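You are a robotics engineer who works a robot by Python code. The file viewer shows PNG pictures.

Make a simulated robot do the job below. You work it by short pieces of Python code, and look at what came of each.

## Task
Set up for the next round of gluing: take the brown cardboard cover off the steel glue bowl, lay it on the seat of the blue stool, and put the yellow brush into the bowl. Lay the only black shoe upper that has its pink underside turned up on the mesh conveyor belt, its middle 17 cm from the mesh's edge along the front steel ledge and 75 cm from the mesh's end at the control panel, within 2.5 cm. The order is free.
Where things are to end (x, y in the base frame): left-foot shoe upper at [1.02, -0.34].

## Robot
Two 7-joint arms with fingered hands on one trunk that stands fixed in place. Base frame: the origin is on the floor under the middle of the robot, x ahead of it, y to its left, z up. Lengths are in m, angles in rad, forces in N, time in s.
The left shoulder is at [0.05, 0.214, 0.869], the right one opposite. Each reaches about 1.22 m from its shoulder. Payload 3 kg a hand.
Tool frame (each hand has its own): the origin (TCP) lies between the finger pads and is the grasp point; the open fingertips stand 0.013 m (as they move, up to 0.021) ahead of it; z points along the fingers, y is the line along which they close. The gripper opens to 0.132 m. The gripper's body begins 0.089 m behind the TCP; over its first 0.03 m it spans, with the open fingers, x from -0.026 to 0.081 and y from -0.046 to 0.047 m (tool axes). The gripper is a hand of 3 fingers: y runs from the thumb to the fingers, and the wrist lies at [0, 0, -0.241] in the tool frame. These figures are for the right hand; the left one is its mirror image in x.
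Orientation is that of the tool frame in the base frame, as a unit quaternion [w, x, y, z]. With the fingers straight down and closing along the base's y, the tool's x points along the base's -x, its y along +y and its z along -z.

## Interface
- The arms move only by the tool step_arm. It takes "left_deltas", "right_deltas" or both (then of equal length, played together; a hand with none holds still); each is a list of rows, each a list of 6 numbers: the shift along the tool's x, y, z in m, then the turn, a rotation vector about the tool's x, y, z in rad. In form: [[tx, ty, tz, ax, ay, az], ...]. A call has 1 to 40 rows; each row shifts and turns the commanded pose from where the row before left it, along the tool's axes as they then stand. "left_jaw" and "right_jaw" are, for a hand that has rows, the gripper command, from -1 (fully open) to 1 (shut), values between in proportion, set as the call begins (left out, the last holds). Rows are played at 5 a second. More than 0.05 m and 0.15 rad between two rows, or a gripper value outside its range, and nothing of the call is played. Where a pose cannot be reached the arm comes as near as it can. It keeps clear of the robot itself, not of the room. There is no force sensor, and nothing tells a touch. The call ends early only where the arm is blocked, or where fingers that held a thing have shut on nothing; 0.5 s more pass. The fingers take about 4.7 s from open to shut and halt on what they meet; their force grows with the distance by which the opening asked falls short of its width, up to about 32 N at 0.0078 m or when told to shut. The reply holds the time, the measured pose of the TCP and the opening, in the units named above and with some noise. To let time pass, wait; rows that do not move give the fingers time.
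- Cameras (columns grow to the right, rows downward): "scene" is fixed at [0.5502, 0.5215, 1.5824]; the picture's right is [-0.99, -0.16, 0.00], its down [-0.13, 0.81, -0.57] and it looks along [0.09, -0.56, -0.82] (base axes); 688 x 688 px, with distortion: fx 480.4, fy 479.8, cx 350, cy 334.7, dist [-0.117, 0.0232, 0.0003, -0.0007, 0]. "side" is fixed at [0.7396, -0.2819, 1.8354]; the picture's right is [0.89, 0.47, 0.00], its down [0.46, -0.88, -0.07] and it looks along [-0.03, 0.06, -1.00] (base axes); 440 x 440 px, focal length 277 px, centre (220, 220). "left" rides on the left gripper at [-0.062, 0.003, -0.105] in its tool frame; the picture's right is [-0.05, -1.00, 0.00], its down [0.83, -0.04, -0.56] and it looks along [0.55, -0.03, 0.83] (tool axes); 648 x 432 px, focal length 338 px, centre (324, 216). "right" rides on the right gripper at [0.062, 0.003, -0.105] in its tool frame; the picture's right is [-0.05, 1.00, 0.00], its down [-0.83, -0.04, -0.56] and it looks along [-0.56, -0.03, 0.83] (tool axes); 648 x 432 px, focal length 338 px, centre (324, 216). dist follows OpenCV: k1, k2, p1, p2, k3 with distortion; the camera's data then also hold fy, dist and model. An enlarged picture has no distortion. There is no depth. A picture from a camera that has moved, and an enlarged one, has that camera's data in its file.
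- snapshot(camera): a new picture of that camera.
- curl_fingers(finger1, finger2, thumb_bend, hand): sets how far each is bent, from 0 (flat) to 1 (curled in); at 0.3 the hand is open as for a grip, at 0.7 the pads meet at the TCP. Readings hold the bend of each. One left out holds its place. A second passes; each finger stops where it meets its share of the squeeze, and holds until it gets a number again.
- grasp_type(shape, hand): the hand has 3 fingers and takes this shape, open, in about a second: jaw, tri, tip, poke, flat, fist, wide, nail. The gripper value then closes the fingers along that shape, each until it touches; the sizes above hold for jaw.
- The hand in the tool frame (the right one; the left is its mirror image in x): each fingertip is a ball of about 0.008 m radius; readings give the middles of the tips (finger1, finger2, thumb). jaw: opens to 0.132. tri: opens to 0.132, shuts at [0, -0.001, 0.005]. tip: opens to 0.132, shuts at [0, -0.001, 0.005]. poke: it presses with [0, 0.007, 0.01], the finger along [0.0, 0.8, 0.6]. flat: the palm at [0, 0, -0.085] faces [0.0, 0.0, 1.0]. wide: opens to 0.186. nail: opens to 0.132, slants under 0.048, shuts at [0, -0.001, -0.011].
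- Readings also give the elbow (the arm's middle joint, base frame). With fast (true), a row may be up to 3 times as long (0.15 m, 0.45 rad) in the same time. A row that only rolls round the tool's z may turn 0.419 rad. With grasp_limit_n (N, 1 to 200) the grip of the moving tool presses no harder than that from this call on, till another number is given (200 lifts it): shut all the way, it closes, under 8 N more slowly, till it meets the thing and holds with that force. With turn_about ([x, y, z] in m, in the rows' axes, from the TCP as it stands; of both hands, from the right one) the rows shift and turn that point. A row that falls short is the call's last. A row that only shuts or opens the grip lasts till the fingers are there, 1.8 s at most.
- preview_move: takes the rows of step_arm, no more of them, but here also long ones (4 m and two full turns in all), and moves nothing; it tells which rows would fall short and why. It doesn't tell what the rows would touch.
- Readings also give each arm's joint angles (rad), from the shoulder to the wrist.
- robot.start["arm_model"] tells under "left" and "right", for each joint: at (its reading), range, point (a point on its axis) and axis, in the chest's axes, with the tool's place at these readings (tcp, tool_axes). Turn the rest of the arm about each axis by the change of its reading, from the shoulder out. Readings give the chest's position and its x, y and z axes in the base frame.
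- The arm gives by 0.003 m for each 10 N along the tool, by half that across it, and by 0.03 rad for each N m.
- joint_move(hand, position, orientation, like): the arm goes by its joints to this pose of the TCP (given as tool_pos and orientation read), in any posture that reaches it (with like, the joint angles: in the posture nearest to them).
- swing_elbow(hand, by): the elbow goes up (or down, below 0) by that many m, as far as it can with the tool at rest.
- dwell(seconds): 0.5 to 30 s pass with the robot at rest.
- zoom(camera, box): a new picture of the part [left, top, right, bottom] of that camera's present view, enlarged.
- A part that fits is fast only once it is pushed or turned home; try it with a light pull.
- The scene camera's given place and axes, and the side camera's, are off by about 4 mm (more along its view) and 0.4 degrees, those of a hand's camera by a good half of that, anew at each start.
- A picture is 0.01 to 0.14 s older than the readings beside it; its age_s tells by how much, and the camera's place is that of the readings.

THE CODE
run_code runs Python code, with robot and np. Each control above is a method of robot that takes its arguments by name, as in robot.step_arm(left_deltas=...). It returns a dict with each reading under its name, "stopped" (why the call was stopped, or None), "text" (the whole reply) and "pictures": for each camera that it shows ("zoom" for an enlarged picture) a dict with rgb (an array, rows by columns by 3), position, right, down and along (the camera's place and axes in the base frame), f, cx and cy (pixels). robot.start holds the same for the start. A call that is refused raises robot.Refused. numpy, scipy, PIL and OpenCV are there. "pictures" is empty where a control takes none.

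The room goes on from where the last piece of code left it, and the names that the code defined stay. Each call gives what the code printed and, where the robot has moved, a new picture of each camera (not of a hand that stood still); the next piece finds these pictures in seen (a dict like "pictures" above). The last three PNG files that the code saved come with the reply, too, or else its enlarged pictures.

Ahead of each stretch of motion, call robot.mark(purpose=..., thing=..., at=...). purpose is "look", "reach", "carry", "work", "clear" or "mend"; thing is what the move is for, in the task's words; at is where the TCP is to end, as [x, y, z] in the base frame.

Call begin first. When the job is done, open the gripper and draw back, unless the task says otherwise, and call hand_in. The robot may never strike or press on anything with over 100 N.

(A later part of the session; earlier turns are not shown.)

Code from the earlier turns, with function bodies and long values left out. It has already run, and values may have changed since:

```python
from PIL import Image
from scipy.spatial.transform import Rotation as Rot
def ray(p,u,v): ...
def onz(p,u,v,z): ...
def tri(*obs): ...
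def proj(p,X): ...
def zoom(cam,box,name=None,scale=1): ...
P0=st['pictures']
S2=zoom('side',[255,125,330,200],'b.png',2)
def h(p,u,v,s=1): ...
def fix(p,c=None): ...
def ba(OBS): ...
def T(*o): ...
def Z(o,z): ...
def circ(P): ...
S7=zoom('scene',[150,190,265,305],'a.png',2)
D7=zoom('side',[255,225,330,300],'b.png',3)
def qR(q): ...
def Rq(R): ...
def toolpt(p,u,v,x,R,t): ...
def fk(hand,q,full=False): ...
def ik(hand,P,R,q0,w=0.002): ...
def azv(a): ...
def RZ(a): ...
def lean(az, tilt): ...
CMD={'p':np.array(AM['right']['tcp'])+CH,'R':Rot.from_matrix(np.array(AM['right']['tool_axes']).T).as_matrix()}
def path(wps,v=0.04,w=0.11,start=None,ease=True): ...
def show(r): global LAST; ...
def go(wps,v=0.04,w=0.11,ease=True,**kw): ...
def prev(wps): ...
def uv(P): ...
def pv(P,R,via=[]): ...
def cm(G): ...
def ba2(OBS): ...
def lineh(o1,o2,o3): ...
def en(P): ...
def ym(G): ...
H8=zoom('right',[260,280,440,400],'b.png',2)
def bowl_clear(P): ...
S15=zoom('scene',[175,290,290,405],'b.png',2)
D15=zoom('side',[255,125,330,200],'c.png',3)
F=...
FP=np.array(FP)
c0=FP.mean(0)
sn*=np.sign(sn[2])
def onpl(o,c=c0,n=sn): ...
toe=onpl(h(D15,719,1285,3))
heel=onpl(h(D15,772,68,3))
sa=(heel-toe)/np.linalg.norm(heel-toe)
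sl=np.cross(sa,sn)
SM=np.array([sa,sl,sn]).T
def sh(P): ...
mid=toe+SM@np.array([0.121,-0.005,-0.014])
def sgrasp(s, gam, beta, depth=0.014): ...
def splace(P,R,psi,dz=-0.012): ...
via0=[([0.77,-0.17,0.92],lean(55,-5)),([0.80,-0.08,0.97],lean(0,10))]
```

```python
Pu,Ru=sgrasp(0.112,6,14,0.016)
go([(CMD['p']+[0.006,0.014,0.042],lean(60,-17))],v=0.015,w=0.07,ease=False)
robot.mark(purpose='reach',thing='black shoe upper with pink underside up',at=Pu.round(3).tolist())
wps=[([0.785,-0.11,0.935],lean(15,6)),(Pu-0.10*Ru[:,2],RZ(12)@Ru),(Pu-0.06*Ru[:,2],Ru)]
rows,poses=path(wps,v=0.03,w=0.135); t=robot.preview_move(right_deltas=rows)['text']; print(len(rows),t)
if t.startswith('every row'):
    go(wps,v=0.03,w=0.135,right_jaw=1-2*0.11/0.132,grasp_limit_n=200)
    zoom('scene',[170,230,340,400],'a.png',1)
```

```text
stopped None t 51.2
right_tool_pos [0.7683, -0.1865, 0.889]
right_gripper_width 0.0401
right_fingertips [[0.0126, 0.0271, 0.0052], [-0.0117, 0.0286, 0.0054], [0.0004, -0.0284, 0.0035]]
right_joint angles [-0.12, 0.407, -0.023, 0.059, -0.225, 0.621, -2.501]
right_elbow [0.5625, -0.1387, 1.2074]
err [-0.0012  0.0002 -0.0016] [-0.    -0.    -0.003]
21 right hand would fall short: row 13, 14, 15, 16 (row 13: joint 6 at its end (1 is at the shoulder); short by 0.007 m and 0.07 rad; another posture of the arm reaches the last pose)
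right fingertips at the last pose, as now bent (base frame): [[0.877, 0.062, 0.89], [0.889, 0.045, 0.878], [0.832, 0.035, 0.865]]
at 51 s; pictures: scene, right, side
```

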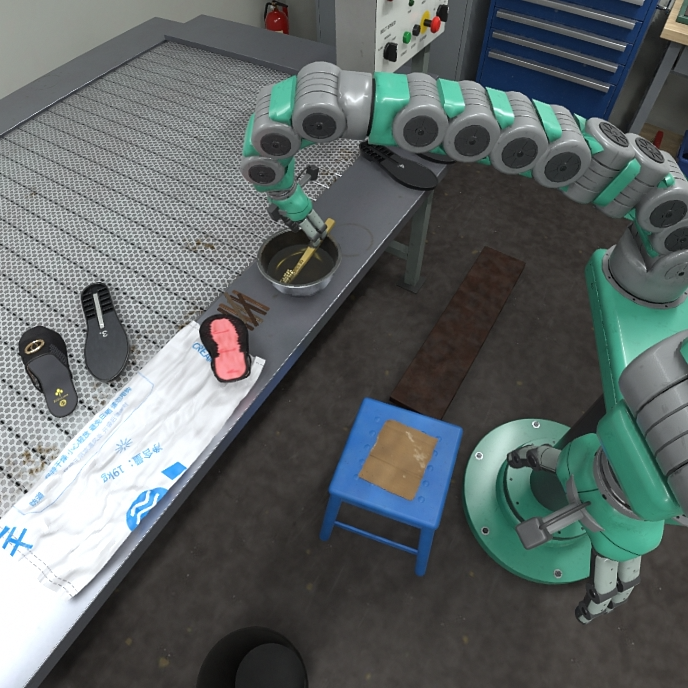

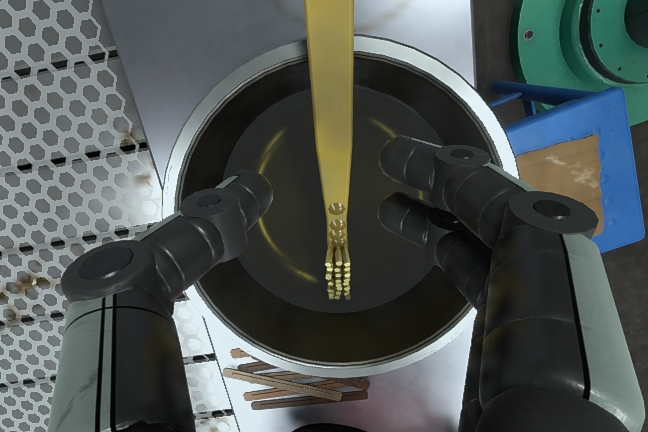

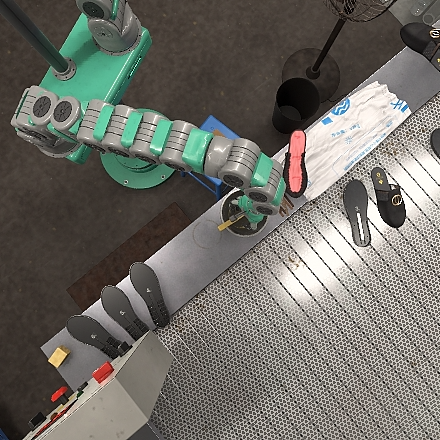

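```python
RYb=lambda a: Rot.from_euler('y',a,degrees=True).as_matrix()
wps=[([0.785,-0.11,0.935],lean(15,12)),(Pu-0.10*Ru[:,2],RYb(-2)@Ru@RZ(-12)),(Pu-0.06*Ru[:,2],Ru)]
rows,poses=path(wps+[(Pu,Ru)],v=0.03,w=0.135); t=robot.preview_move(right_deltas=rows)['text']; print(len(rows),t)
if t.startswith('every row'):
    go(wps,v=0.03,w=0.135,right_jaw=1-2*0.11/0.132,grasp_limit_n=200)
    zoom('scene',[170,230,340,400],'a.png',1)
```

```text
26 every row is in reach
right fingertips at the last pose, as now bent (base frame): [[0.883, 0.098, 0.842], [0.895, 0.081, 0.83], [0.838, 0.071, 0.817]]
stopped None t 56.1
right_tool_pos [0.8575, 0.0412, 0.8774]
right_gripper_width 0.1098
right_fingertips [[0.0116, 0.0635, 0.006], [-0.0124, 0.0631, 0.0056], [0.0, -0.0634, 0.0054]]
right_joint angles [-0.374, 0.457, 0.206, 0.031, 0.564, 0.511, -0.475]
right_elbow [0.5818, -0.1548, 1.1393]
err [-0.0001  0.0004 -0.0013] [ 0.006 -0.001 -0.004]
at 56 s; pictures: scene, right, side, a.png
```

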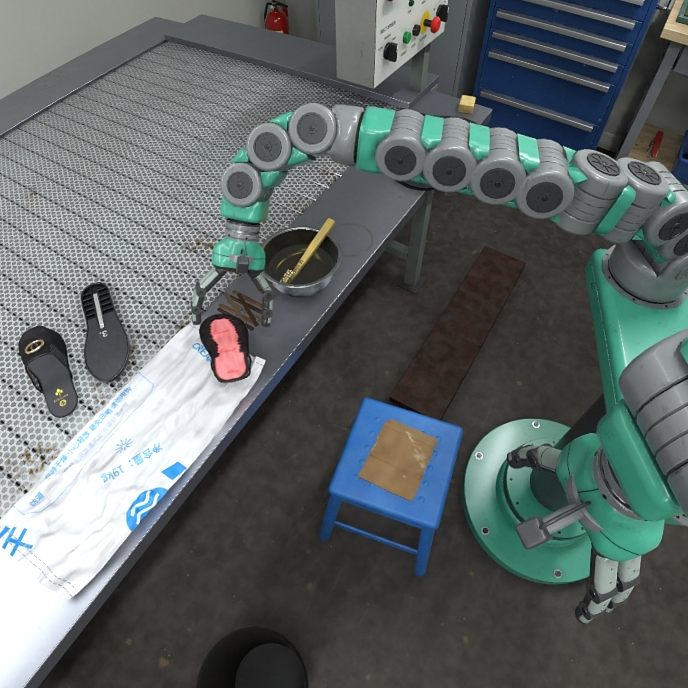

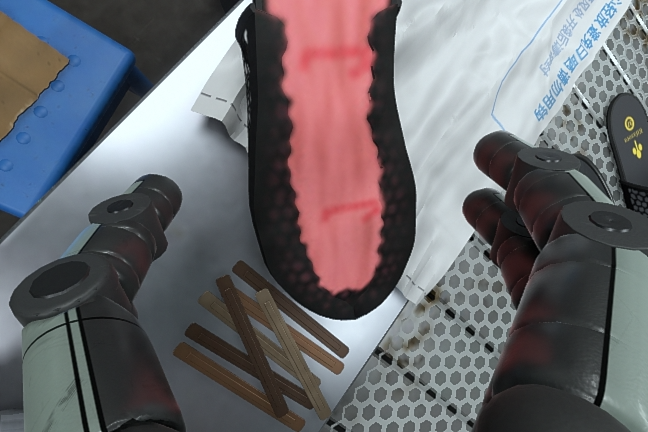

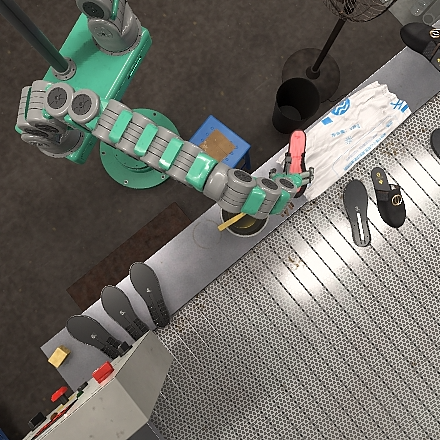

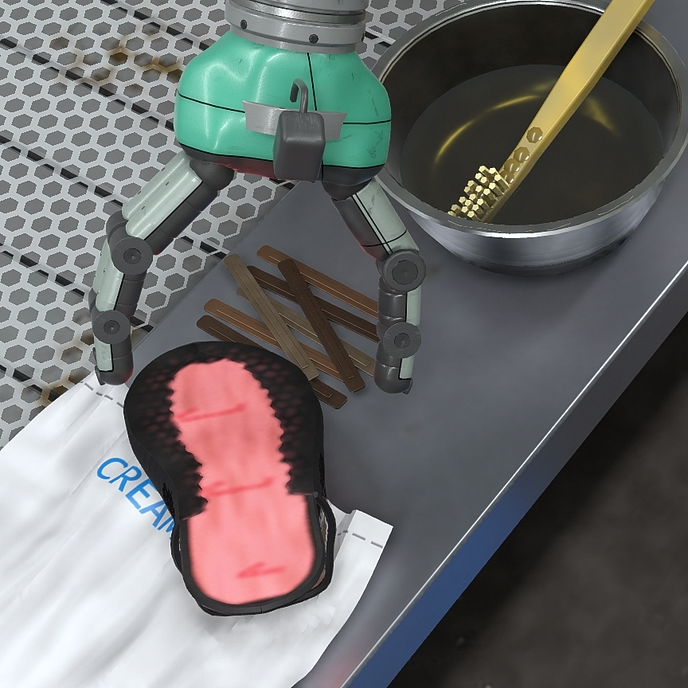

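```python
Pu,Ru=sgrasp(0.112,6,14,0.014)
go([(Pu,Ru)],v=0.016,right_jaw=1-2*0.102/0.132)
r=robot.step_arm(right_deltas=[[0]*6],right_jaw=1,grasp_limit_n=12); show(r)
U0=robot.snapshot(camera='right')['pictures']['right']
zoom('scene',[170,250,320,400],'a.png',1)
```

```text
stopped None t 57.6
right_tool_pos [0.8633, 0.0771, 0.8294]
right_gripper_width 0.1
right_fingertips [[0.0119, 0.059, 0.0044], [-0.0125, 0.0582, 0.005], [-0.001, -0.0597, 0.0039]]
right_joint angles [-0.372, 0.496, 0.176, 0.01, 0.606, 0.497, -0.443]
right_elbow [0.5873, -0.1317, 1.0939]
err [-0.0004  0.0015 -0.0032] [ 0.002 -0.002 -0.002]
stopped None t 59.6
right_tool_pos [0.8631, 0.0769, 0.8297]
right_gripper_width 0.0728
right_fingertips [[0.0123, 0.0426, 0.0046], [-0.0122, 0.0438, 0.006], [0.0008, -0.0476, 0.0039]]
right_joint angles [-0.374, 0.494, 0.178, 0.012, 0.606, 0.496, -0.447]
right_elbow [0.5896, -0.1289, 1.0951]
err [-0.0006  0.0013 -0.0029] [ 0.002 -0.002 -0.002]
at 60 s; pictures: scene, right, side, a.png
```

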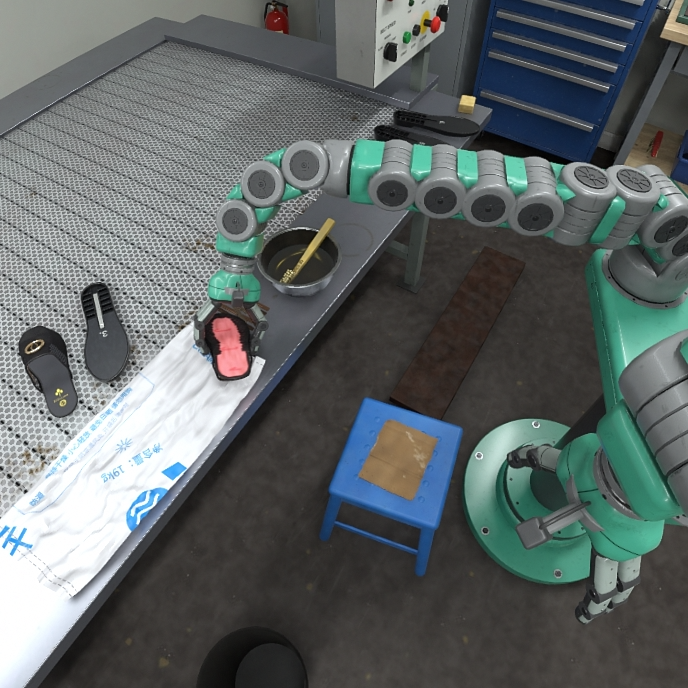

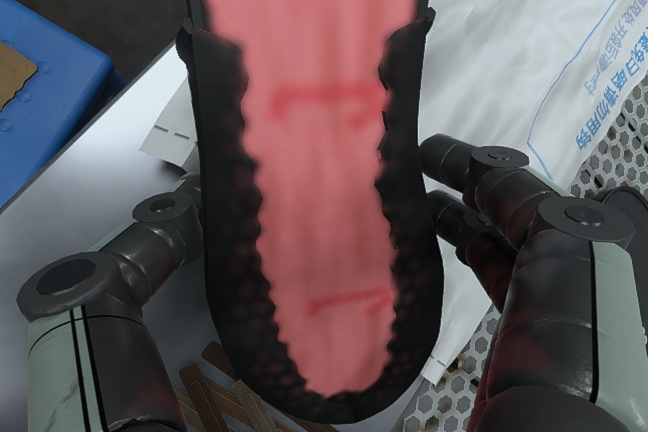

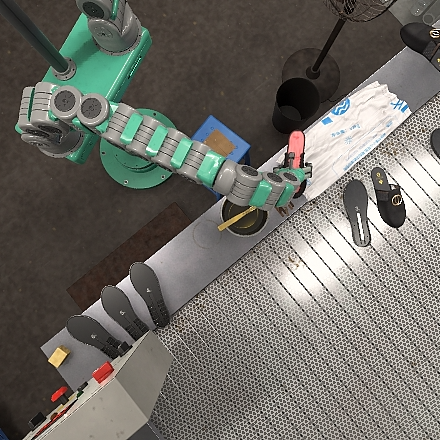

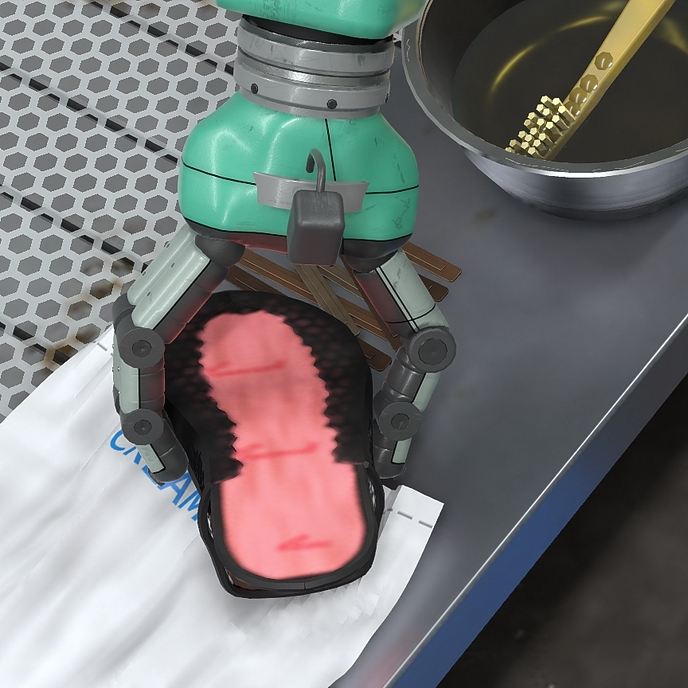

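```python
P2,R2=splace(Pu,Ru,-85)
robot.mark(purpose='carry',thing='black shoe upper with pink underside up',at=P2.round(3).tolist())
w1=[(Pu+[-0.002,-0.006,0.025],Ru),(Pu+[0.002,-0.022,0.05],RZ(-6)@Ru)]
w2=[([0.94,-0.11,0.895],RYb(-2)@RZ(-50)@Ru),(P2+[-0.008,0.02,0.055],RYb(-1.5)@R2),(P2+[0,0,0.022],R2)]
rows,poses=path(w1+w2,v=0.025,w=0.11); t=robot.preview_move(right_deltas=rows)['text']; print(len(rows),t)
go(w1,v=0.014,ease=False)
U1=robot.snapshot(camera='right')['pictures']['right']
Image.fromarray(np.vstack([U0['rgb'],U1['rgb']])).save('b.png')
zoom('scene',[160,230,320,390],'a.png',1)
```

```text
22 every row is in reach
right fingertips at the last pose, as now bent (base frame): [[1.04, -0.372, 0.858], [1.024, -0.386, 0.847], [0.996, -0.302, 0.822]]
stopped None t 60.9
right_tool_pos [0.8657, 0.0554, 0.8816]
right_gripper_width 0.0727
right_fingertips [[0.0123, 0.0426, 0.0046], [-0.0122, 0.0438, 0.006], [0.0008, -0.0476, 0.0039]]
right_joint angles [-0.379, 0.438, 0.192, 0.061, 0.538, 0.466, -0.4]
right_elbow [0.5737, -0.1442, 1.1516]
err [ 0.      0.0018 -0.001 ] [ 0.007 -0.006  0.002]
at 61 s; pictures: scene, right, side, b.png, a.png
```

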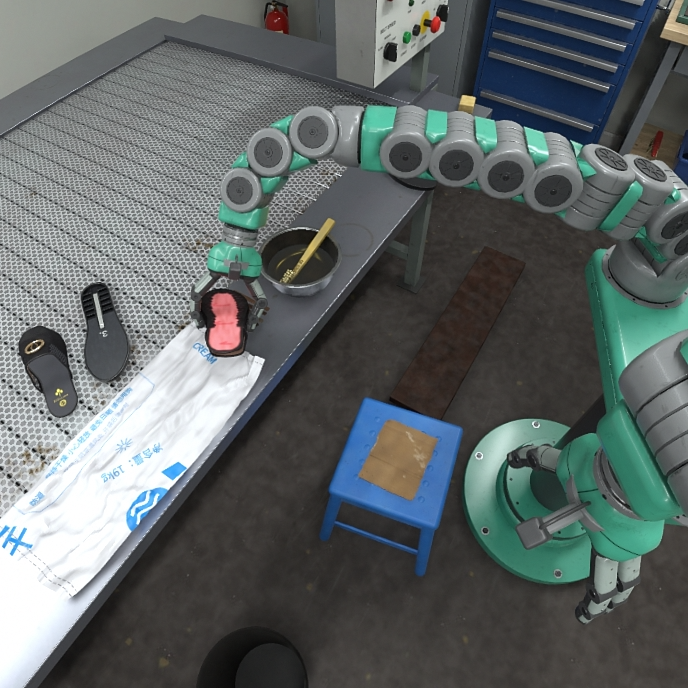

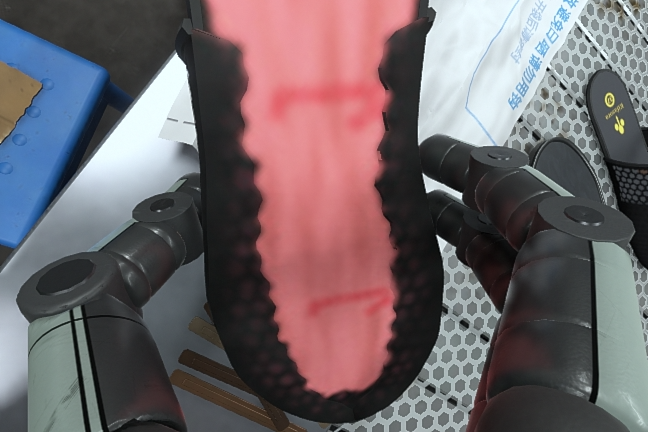

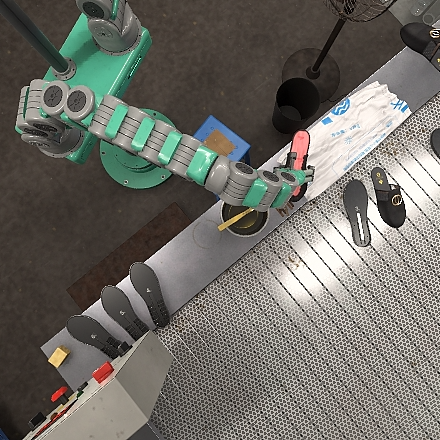

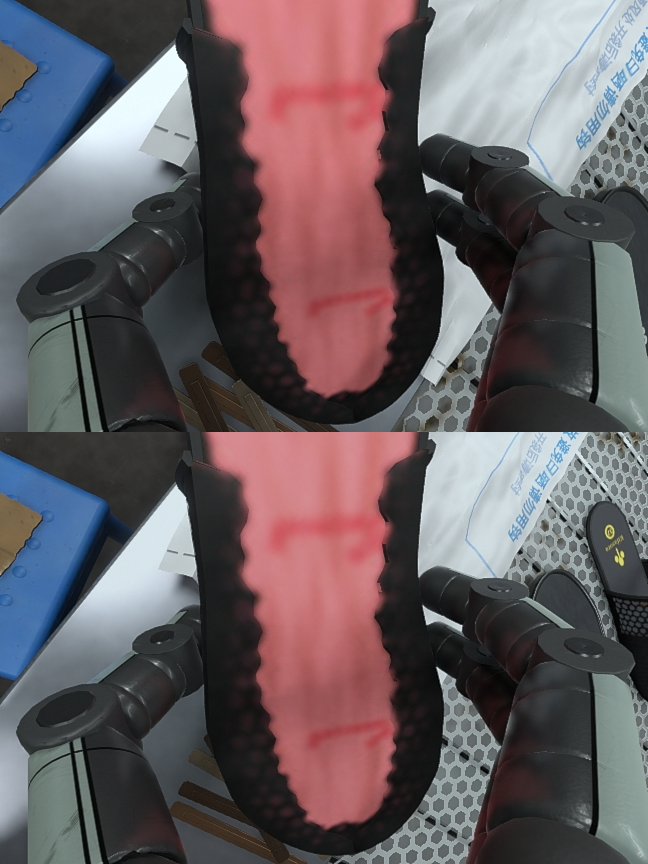

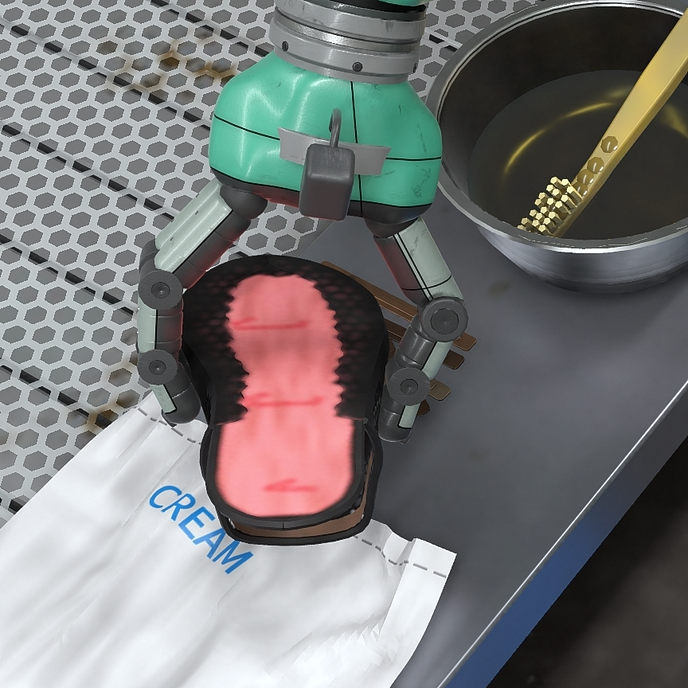

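```python
rows,poses=path(w2,v=0.028,w=0.11); t=robot.preview_move(right_deltas=rows)['text']; print(len(rows),t)
if t.startswith('every row'):
    go(w2,v=0.028,w=0.11)
    cs=proj(P0['scene'],[1.02,-0.34,0.84]); cd=proj(P0['side'],[1.02,-0.34,0.85])
    bs=[int(cs[0]-70),int(cs[1]-70),int(cs[0]+70),int(cs[1]+70)]; bd=[int(cd[0]-42),int(cd[1]-42),int(cd[0]+42),int(cd[1]+42)]
    S16=zoom('scene',bs,'a.png',2); S16['cam']='scene'
    D16=zoom('side',bd,'b.png',3); D16['cam']='side'
```

```text
19 every row is in reach
right fingertips at the last pose, as now bent (base frame): [[1.04, -0.372, 0.858], [1.024, -0.386, 0.847], [0.995, -0.302, 0.822]]
stopped None t 65.1
right_tool_pos [1.0118, -0.3427, 0.8403]
right_gripper_width 0.0727
right_fingertips [[0.0123, 0.0426, 0.0046], [-0.0122, 0.0438, 0.006], [0.0008, -0.0476, 0.0039]]
right_joint angles [-0.145, 0.545, 0.204, -0.066, 0.145, 0.382, 0.77]
right_elbow [0.5966, -0.271, 1.0574]
err [-0.0005  0.0005 -0.0023] [ 0.003  0.001 -0.004]
at 65 s; pictures: scene, right, side, a.png, b.png
```

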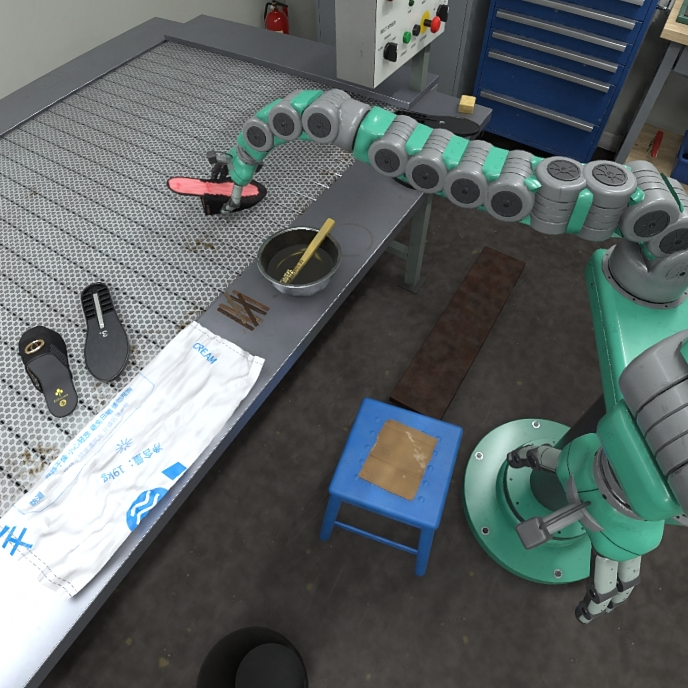

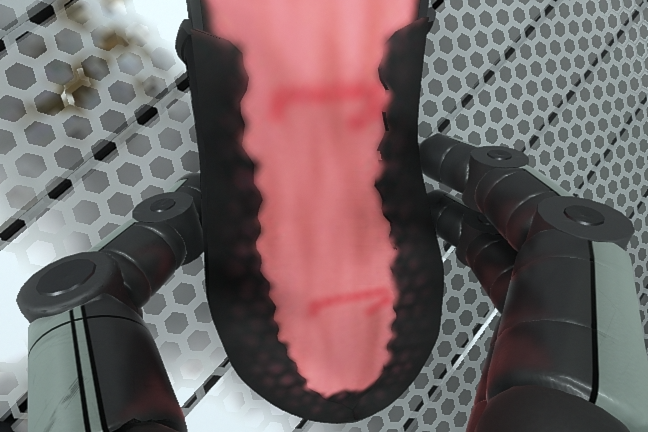

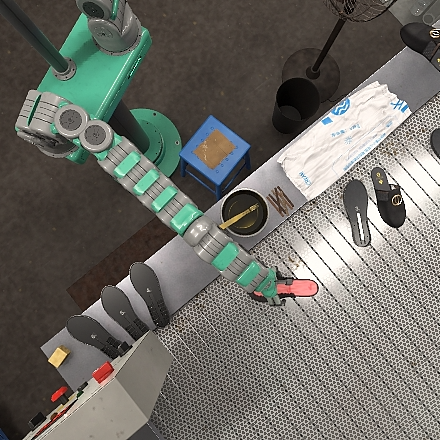

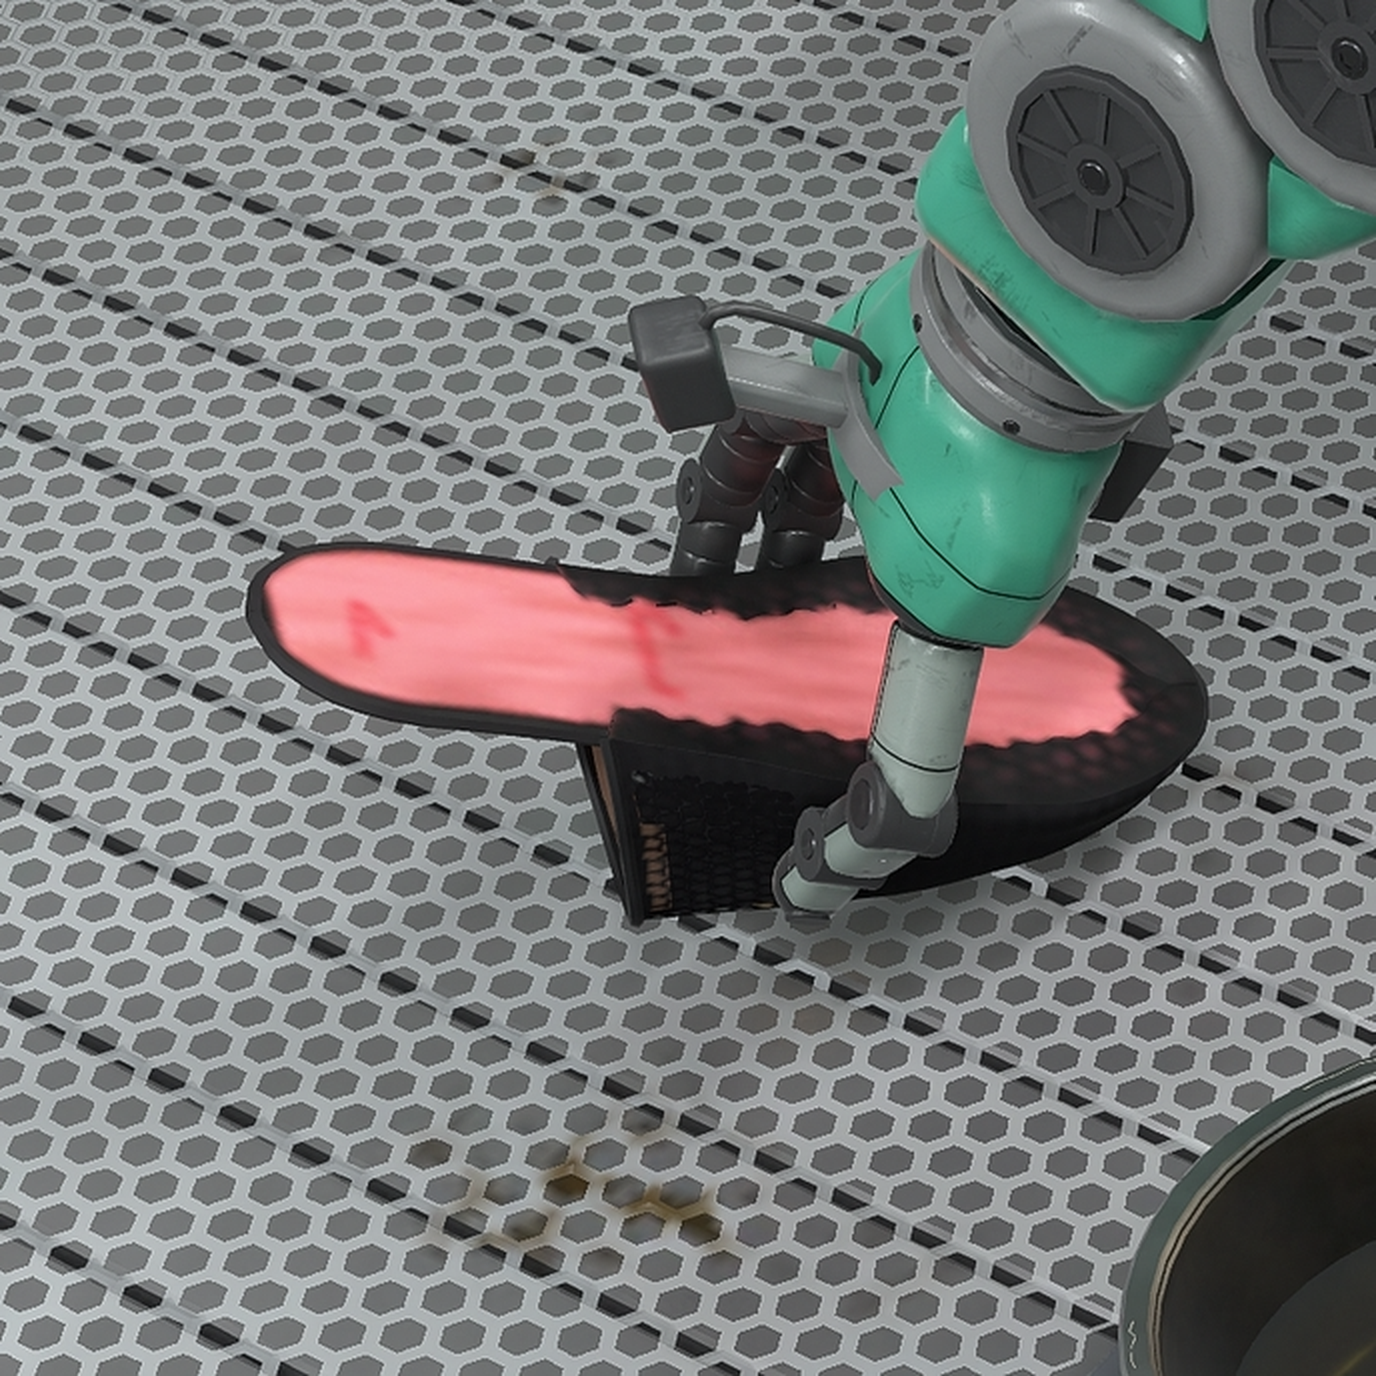

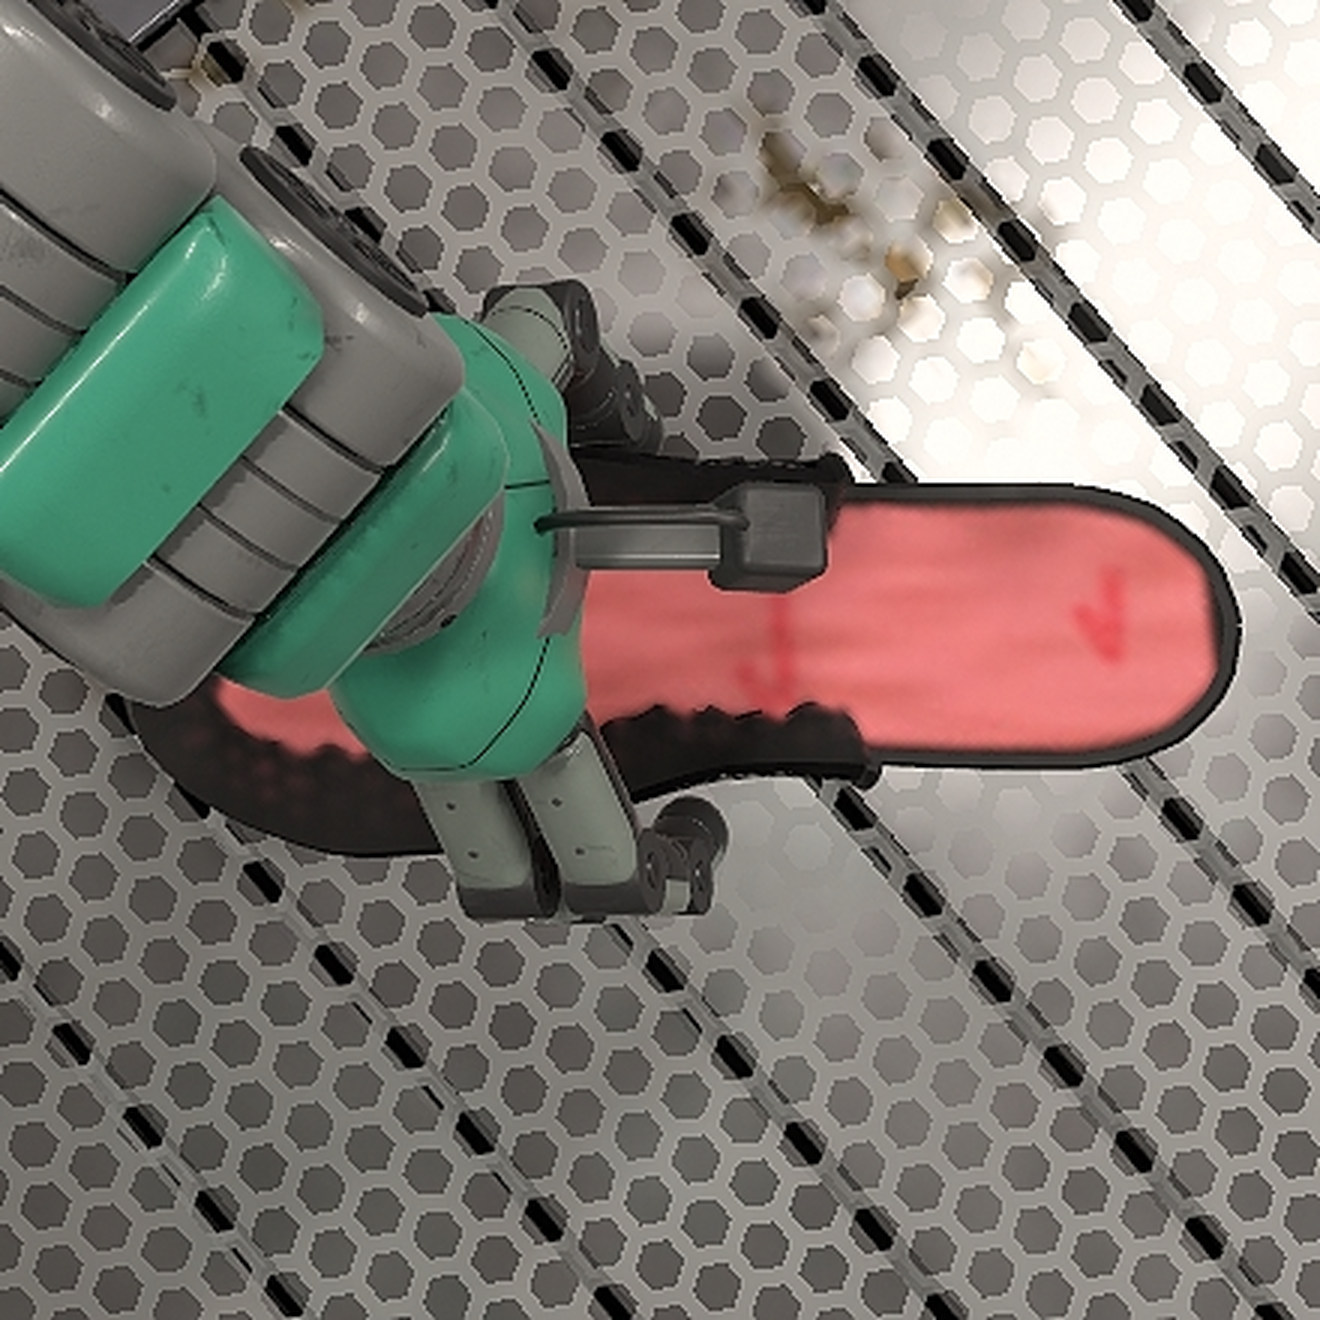

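```python
U2=seen['right']; U2['cam']='right'
G=[(0,(h(S16,350,605,2),h(D16,1115,660,3))),(2,(h(S16,684,692,2),h(U2,277,118))),(5,(h(S16,618,709,2),h(U2,245,47))),(6,(h(S16,578,596,2),h(D16,848,715,3),h(U2,390,37))),(7,(h(S16,1172,688,2),h(U2,352,408)))]
src=[];dst=[]
for i,o in G:
    P,er=T(*o); print(i,P,er); src.append(FP[i]); dst.append(P)
src=np.array(src);dst=np.array(dst)
Q,_=Rot.align_vectors(dst-dst.mean(0),src-src.mean(0)); Q=Q.as_matrix(); tf=lambda P: Q@(P-src.mean(0))+dst.mean(0)
print('res',np.linalg.norm(np.array([tf(s_) for s_ in src])-dst,axis=1).round(4))
print('mid',tf(mid).round(4),'toe',tf(toe).round(4),'heel',tf(heel).round(4),'sa',(Q@sa).round(3),'sl',(Q@sl).round(3))
for l in (-0.036,-0.005,0.026): print('vamp corner',tf(toe+SM@[0.1496,l,-0.0641]).round(4))
print('belt',T(h(S7,596,652,2),h(D7,752,708,3)),T(h(S7,427,610,2),h(D7,901,808,3)))
print(proj(fix(S16),tf(toe+SM@[0.1496,-0.036,-0.0641]))*2)
```

```text
0 [ 1.0893 -0.2935  0.9016] [0.0007, 0.0007]
2 [ 1.0221 -0.3148  0.8676] [0.0003, 0.0003]
5 [ 1.0332 -0.3007  0.8723] [0.0004, 0.0004]
6 [ 1.0512 -0.3317  0.8802] [0.0006, 0.0007, 0.0007]
7 [ 0.9286 -0.4024  0.8119] [0.0004, 0.0004]
res [0.0016 0.0023 0.002  0.0005 0.0006]
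mid [ 1.0157 -0.3385  0.8451] toe [ 0.9226 -0.408   0.808 ] heel [ 1.1052 -0.2761  0.9115] sa [0.737 0.532 0.417] sl [ 0.499 -0.844  0.196]
vamp corner [ 1.0442 -0.2939  0.8065]
vamp corner [ 1.0596 -0.3201  0.8126]
vamp corner [ 1.0751 -0.3463  0.8187]
belt (array([ 1.0511, -0.2353,  0.7709]), [0.0, 0.0]) (array([ 1.0888, -0.2395,  0.7731]), [0.0002, 0.0002])
[632.62716747 927.75359376]
at 65 s; pictures: none, as the robot has not moved
```

```python
SM2=Q@SM; toe2=tf(toe); prof=[]
for (u,v),l in [((640,922),-0.033),((775,908),-0.034),((870,897),-0.035),((960,880),-0.036),((1050,855),-0.034),((1130,812),-0.027),((1180,770),-0.02)]:
    P=onpl(h(S16,u,v,2),toe2+SM2[:,1]*l,SM2[:,1]); prof.append(P); print(P.round(4),((P-toe2)@SM2).round(4))
prof=np.array(prof); loc=(prof-toe2)@SM2; loc2=loc.copy(); loc2[:,1]=-0.01-loc[:,1]; prof=np.vstack([prof,toe2+loc2@SM2.T])
pt=np.array(LAST['right_tool_pos']); m2=tf(mid)
ax=np.array([SM2[0,0],SM2[1,0],0]); ax/=np.linalg.norm(ax); lat=np.array([ax[1],-ax[0],0])
for roll,pitch,yaw in [(0,0,0),(5,1,-10),(7,2,-16),(9,2,-22)]:
    D=RZ(yaw)@Rot.from_rotvec(np.radians(roll)*ax-np.radians(pitch)*lat).as_matrix()
    low=((prof-m2)@D.T)[:,2]
    mt=np.array([1.018,-0.339,0.7725-low.min()])
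    Pn=mt+D@(pt-m2); Rn=D@CMD['R']; W=Pn-0.241*Rn[:,2]
    print(roll,pitch,yaw,(D@SM2)[2].round(3),(low-low.min()).round(3),Pn.round(4),np.linalg.norm(W[:2]-[0.05,-0.214]).round(3),pv(Pn,Rn)[:140])
```

```text
[ 1.044  -0.2979  0.8051] [ 0.1468 -0.033  -0.065 ]
[ 1.0149 -0.3155  0.7986] [ 0.1133 -0.034  -0.0564]
[ 0.9937 -0.3277  0.7946] [ 0.0895 -0.035  -0.0495]
[ 0.9728 -0.3392  0.7933] [ 0.0674 -0.036  -0.0403]
[ 0.9525 -0.3538  0.7921] [ 0.0442 -0.034  -0.0312]
[ 0.9352 -0.372   0.7937] [ 0.0224 -0.027  -0.0207]
[ 0.9243 -0.3857  0.798 ] [ 0.0089 -0.02   -0.0111]
0 0 0 [0.417 0.196 0.887] [0.013 0.007 0.003 0.001 0.    0.002 0.006 0.024 0.018 0.014 0.013 0.011
 0.01  0.012] [ 1.0141 -0.3432  0.8207] 0.828 every row is in reach

5 1 -10 [0.4   0.112 0.91 ] [0.01  0.005 0.001 0.001 0.    0.002 0.006 0.017 0.011 0.008 0.008 0.006
 0.007 0.009] [ 1.0132 -0.3421  0.8174] 0.84 right hand would fall short: row 1 (row 1: the arm can't take that pose from this posture; short by 0.003 m and 0.017 rad; no clear posture 
7 2 -16 [0.382 0.079 0.921] [0.008 0.003 0.    0.    0.    0.002 0.006 0.013 0.008 0.005 0.005 0.005
 0.005 0.009] [ 1.0128 -0.3414  0.8153] 0.848 right hand would fall short: row 1 (row 1: the arm can't take that pose from this posture; short by 0.012 m and 0.14 rad; no clear posture r
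9 2 -22 [0.38  0.044 0.924] [0.008 0.003 0.    0.    0.    0.002 0.006 0.01  0.006 0.003 0.003 0.003
 0.004 0.007] [ 1.0125 -0.3407  0.8142] 0.852 right hand would fall short: row 1 (row 1: the arm can't take that pose from this posture; short by 0.014 m and 0.209 rad; no clear posture
at 65 s; pictures: scene, side
```

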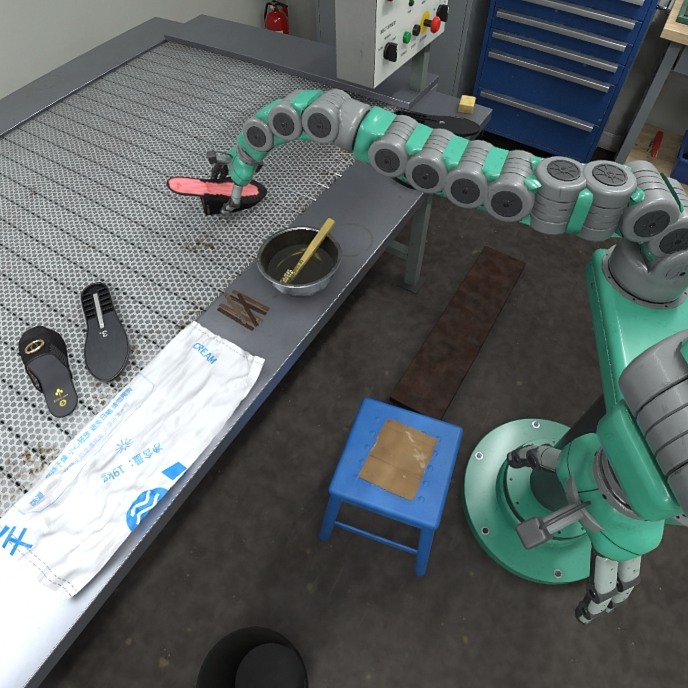

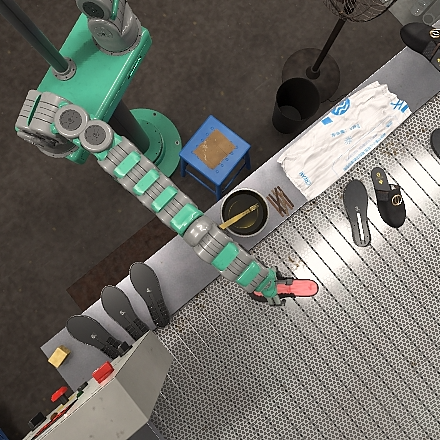

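```python
D=RZ(-3)@Rot.from_rotvec(np.radians(2.5)*ax).as_matrix()
Pn=np.array([1.0095,-0.340,0.8205]); Rn=D@CMD['R']
t=pv(Pn,Rn); print(t)
if t.startswith('every row'):
    go([(Pn,Rn)],v=0.006,ease=False)
    U3=robot.snapshot(camera='right')['pictures']['right']
    robot.mark(purpose='clear',thing='black shoe upper with pink underside up',at=[0.85,-0.35,1.02])
    r=robot.step_arm(right_deltas=[[0]*6],right_jaw=1-2*0.118/0.132); show(r)
    zoom('scene',bs,'a.png',1); zoom('side',bd,'b.png',2)
    Image.fromarray(U3['rgb']).save('c.png')
```

```text
every row is in reach

stopped None t 66.4
right_tool_pos [1.009, -0.3381, 0.8216]
right_gripper_width 0.0727
right_fingertips [[0.0123, 0.0426, 0.0046], [-0.0122, 0.0438, 0.006], [0.0008, -0.0476, 0.0039]]
right_joint angles [-0.134, 0.55, 0.194, -0.065, 0.14, 0.38, 0.843]
right_elbow [0.5977, -0.2687, 1.0491]
err [-0.0005  0.0019  0.0011] [ 0.006 -0.002 -0.004]
stopped None t 68.0
right_tool_pos [1.0085, -0.3387, 0.8213]
right_gripper_width 0.1181
right_fingertips [[0.0116, 0.0675, 0.0063], [-0.0121, 0.0671, 0.0058], [-0.0002, -0.0688, 0.0042]]
right_joint angles [-0.131, 0.552, 0.192, -0.065, 0.14, 0.382, 0.843]
right_elbow [0.5967, -0.2719, 1.0463]
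err [-0.001   0.0013  0.0008] [ 0.006 -0.002 -0.004]
at 68 s; pictures: scene, right, side, a.png, b.png, c.png
```

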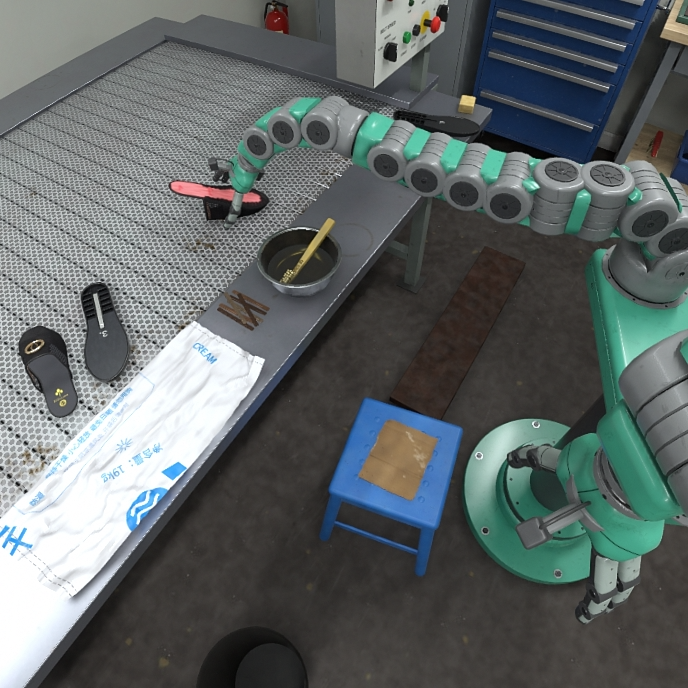

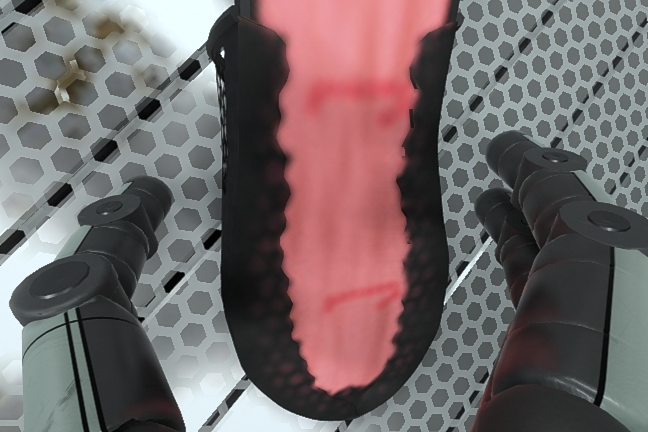

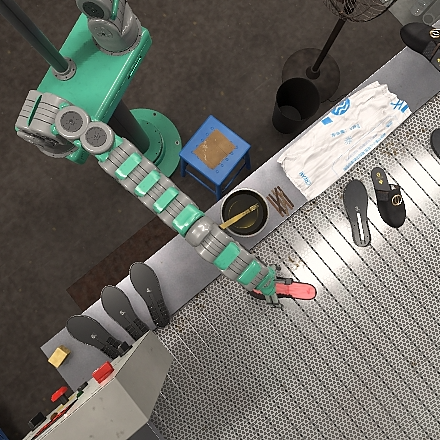

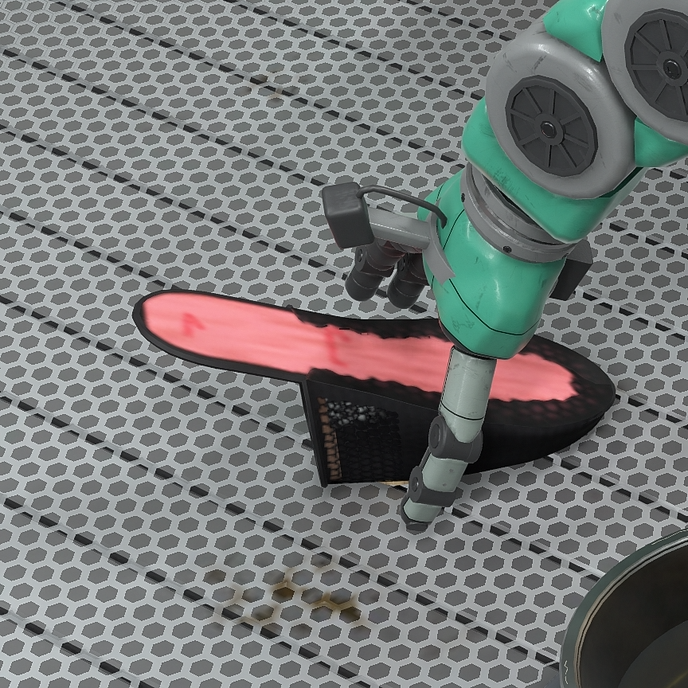

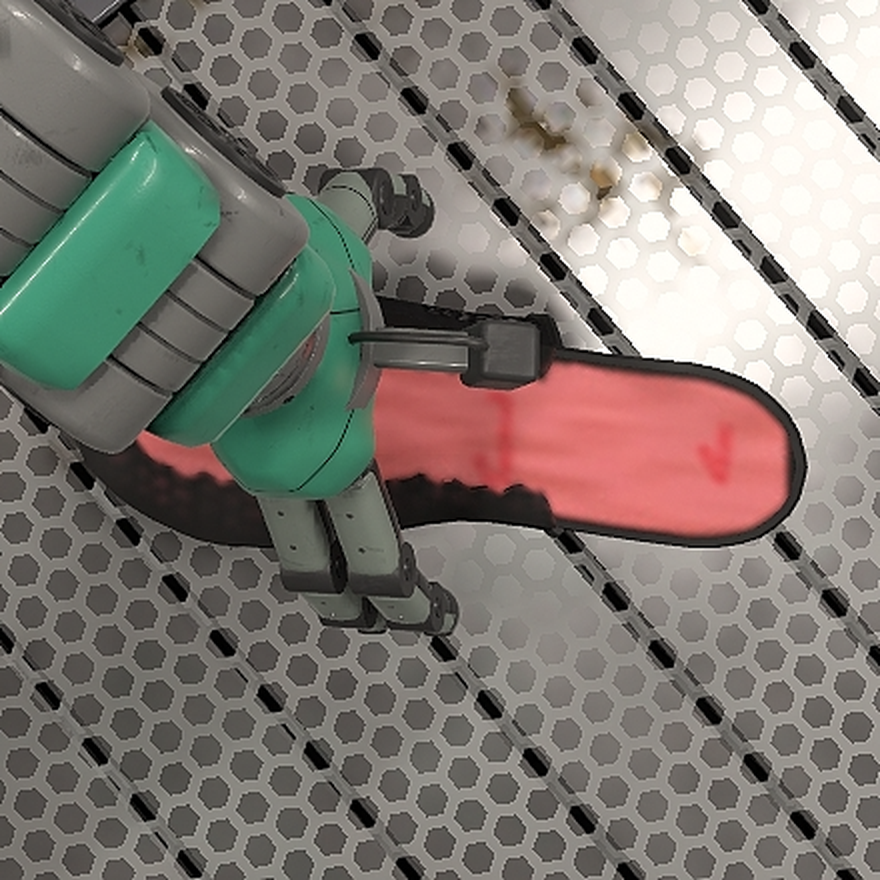

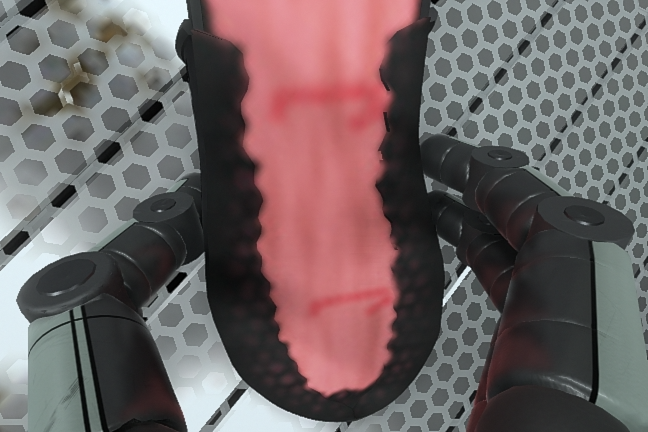

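```python
U4=seen['right']; U4['cam']='right'
G=[(0,(h(S16,186,315),h(D16,722,483,2))),(2,(h(S16,347,361),h(U4,312,112))),(5,(h(S16,312,367),h(U4,283,40))),(6,(h(S16,300,320),h(D16,544,493,2),h(U4,423,37)))]
src=[];dst=[]
for i,o in G:
    P,er=T(*o); print(i,P,er); src.append(FP[i]); dst.append(P)
src=np.array(src);dst=np.array(dst)
Q=Rot.align_vectors(dst-dst.mean(0),src-src.mean(0))[0].as_matrix()
m3=tf(mid); print('mid',m3.round(4),(Q@SM)[2])
wps=[(Pn-0.07*Rn[:,2],Rn),([0.85,-0.35,1.02],Rn)]
rows,poses=path(wps,v=0.03); t=robot.preview_move(right_deltas=rows)['text']; print(t)
if np.linalg.norm(m3[:2]-[1.02,-0.34])<0.012 and t.startswith('every row'):
    go(wps,v=0.03,right_jaw=-1)
    robot.dwell(seconds=1.0)
    S17=zoom('scene',[150,150,350,350],'a.png',2); S17['cam']='scene'
    D17=zoom('side',[205,185,335,315],'b.png',3); D17['cam']='side'
    zoom('scene',[310,370,490,550],'c.png',1)
```

```text
0 [ 1.0966 -0.3095  0.8812] [0.0003, 0.0003]
2 [ 1.0252 -0.3215  0.8524] [0.0001, 0.0001]
5 [ 1.0373 -0.3083  0.8576] [0.0003, 0.0003]
6 [ 1.0541 -0.3411  0.8594] [0.0008, 0.0008, 0.001]
mid [ 1.0146 -0.3428  0.8288] [0.38118315 0.05224848 0.92302194]
every row is in reach
right fingertips at the last pose, as now bent (base frame): [[0.886, -0.403, 1.04], [0.868, -0.415, 1.028], [0.828, -0.29, 0.995]]
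stopped None t 70.6
right_tool_pos [0.8483, -0.3502, 1.0184]
right_gripper_width 0.1318
right_fingertips [[0.0126, 0.0738, 0.006], [-0.0119, 0.0751, 0.0063], [0.0, -0.0748, 0.004]]
right_joint angles [-0.555, 0.213, 0.499, 0.171, -0.686, 0.305, 0.922]
right_elbow [0.4407, -0.2986, 1.2921]
err [-0.0017 -0.0002 -0.0016] [ 0.002 -0.001  0.001]
at 72 s; pictures: scene, right, side, a.png, b.png, c.png
```

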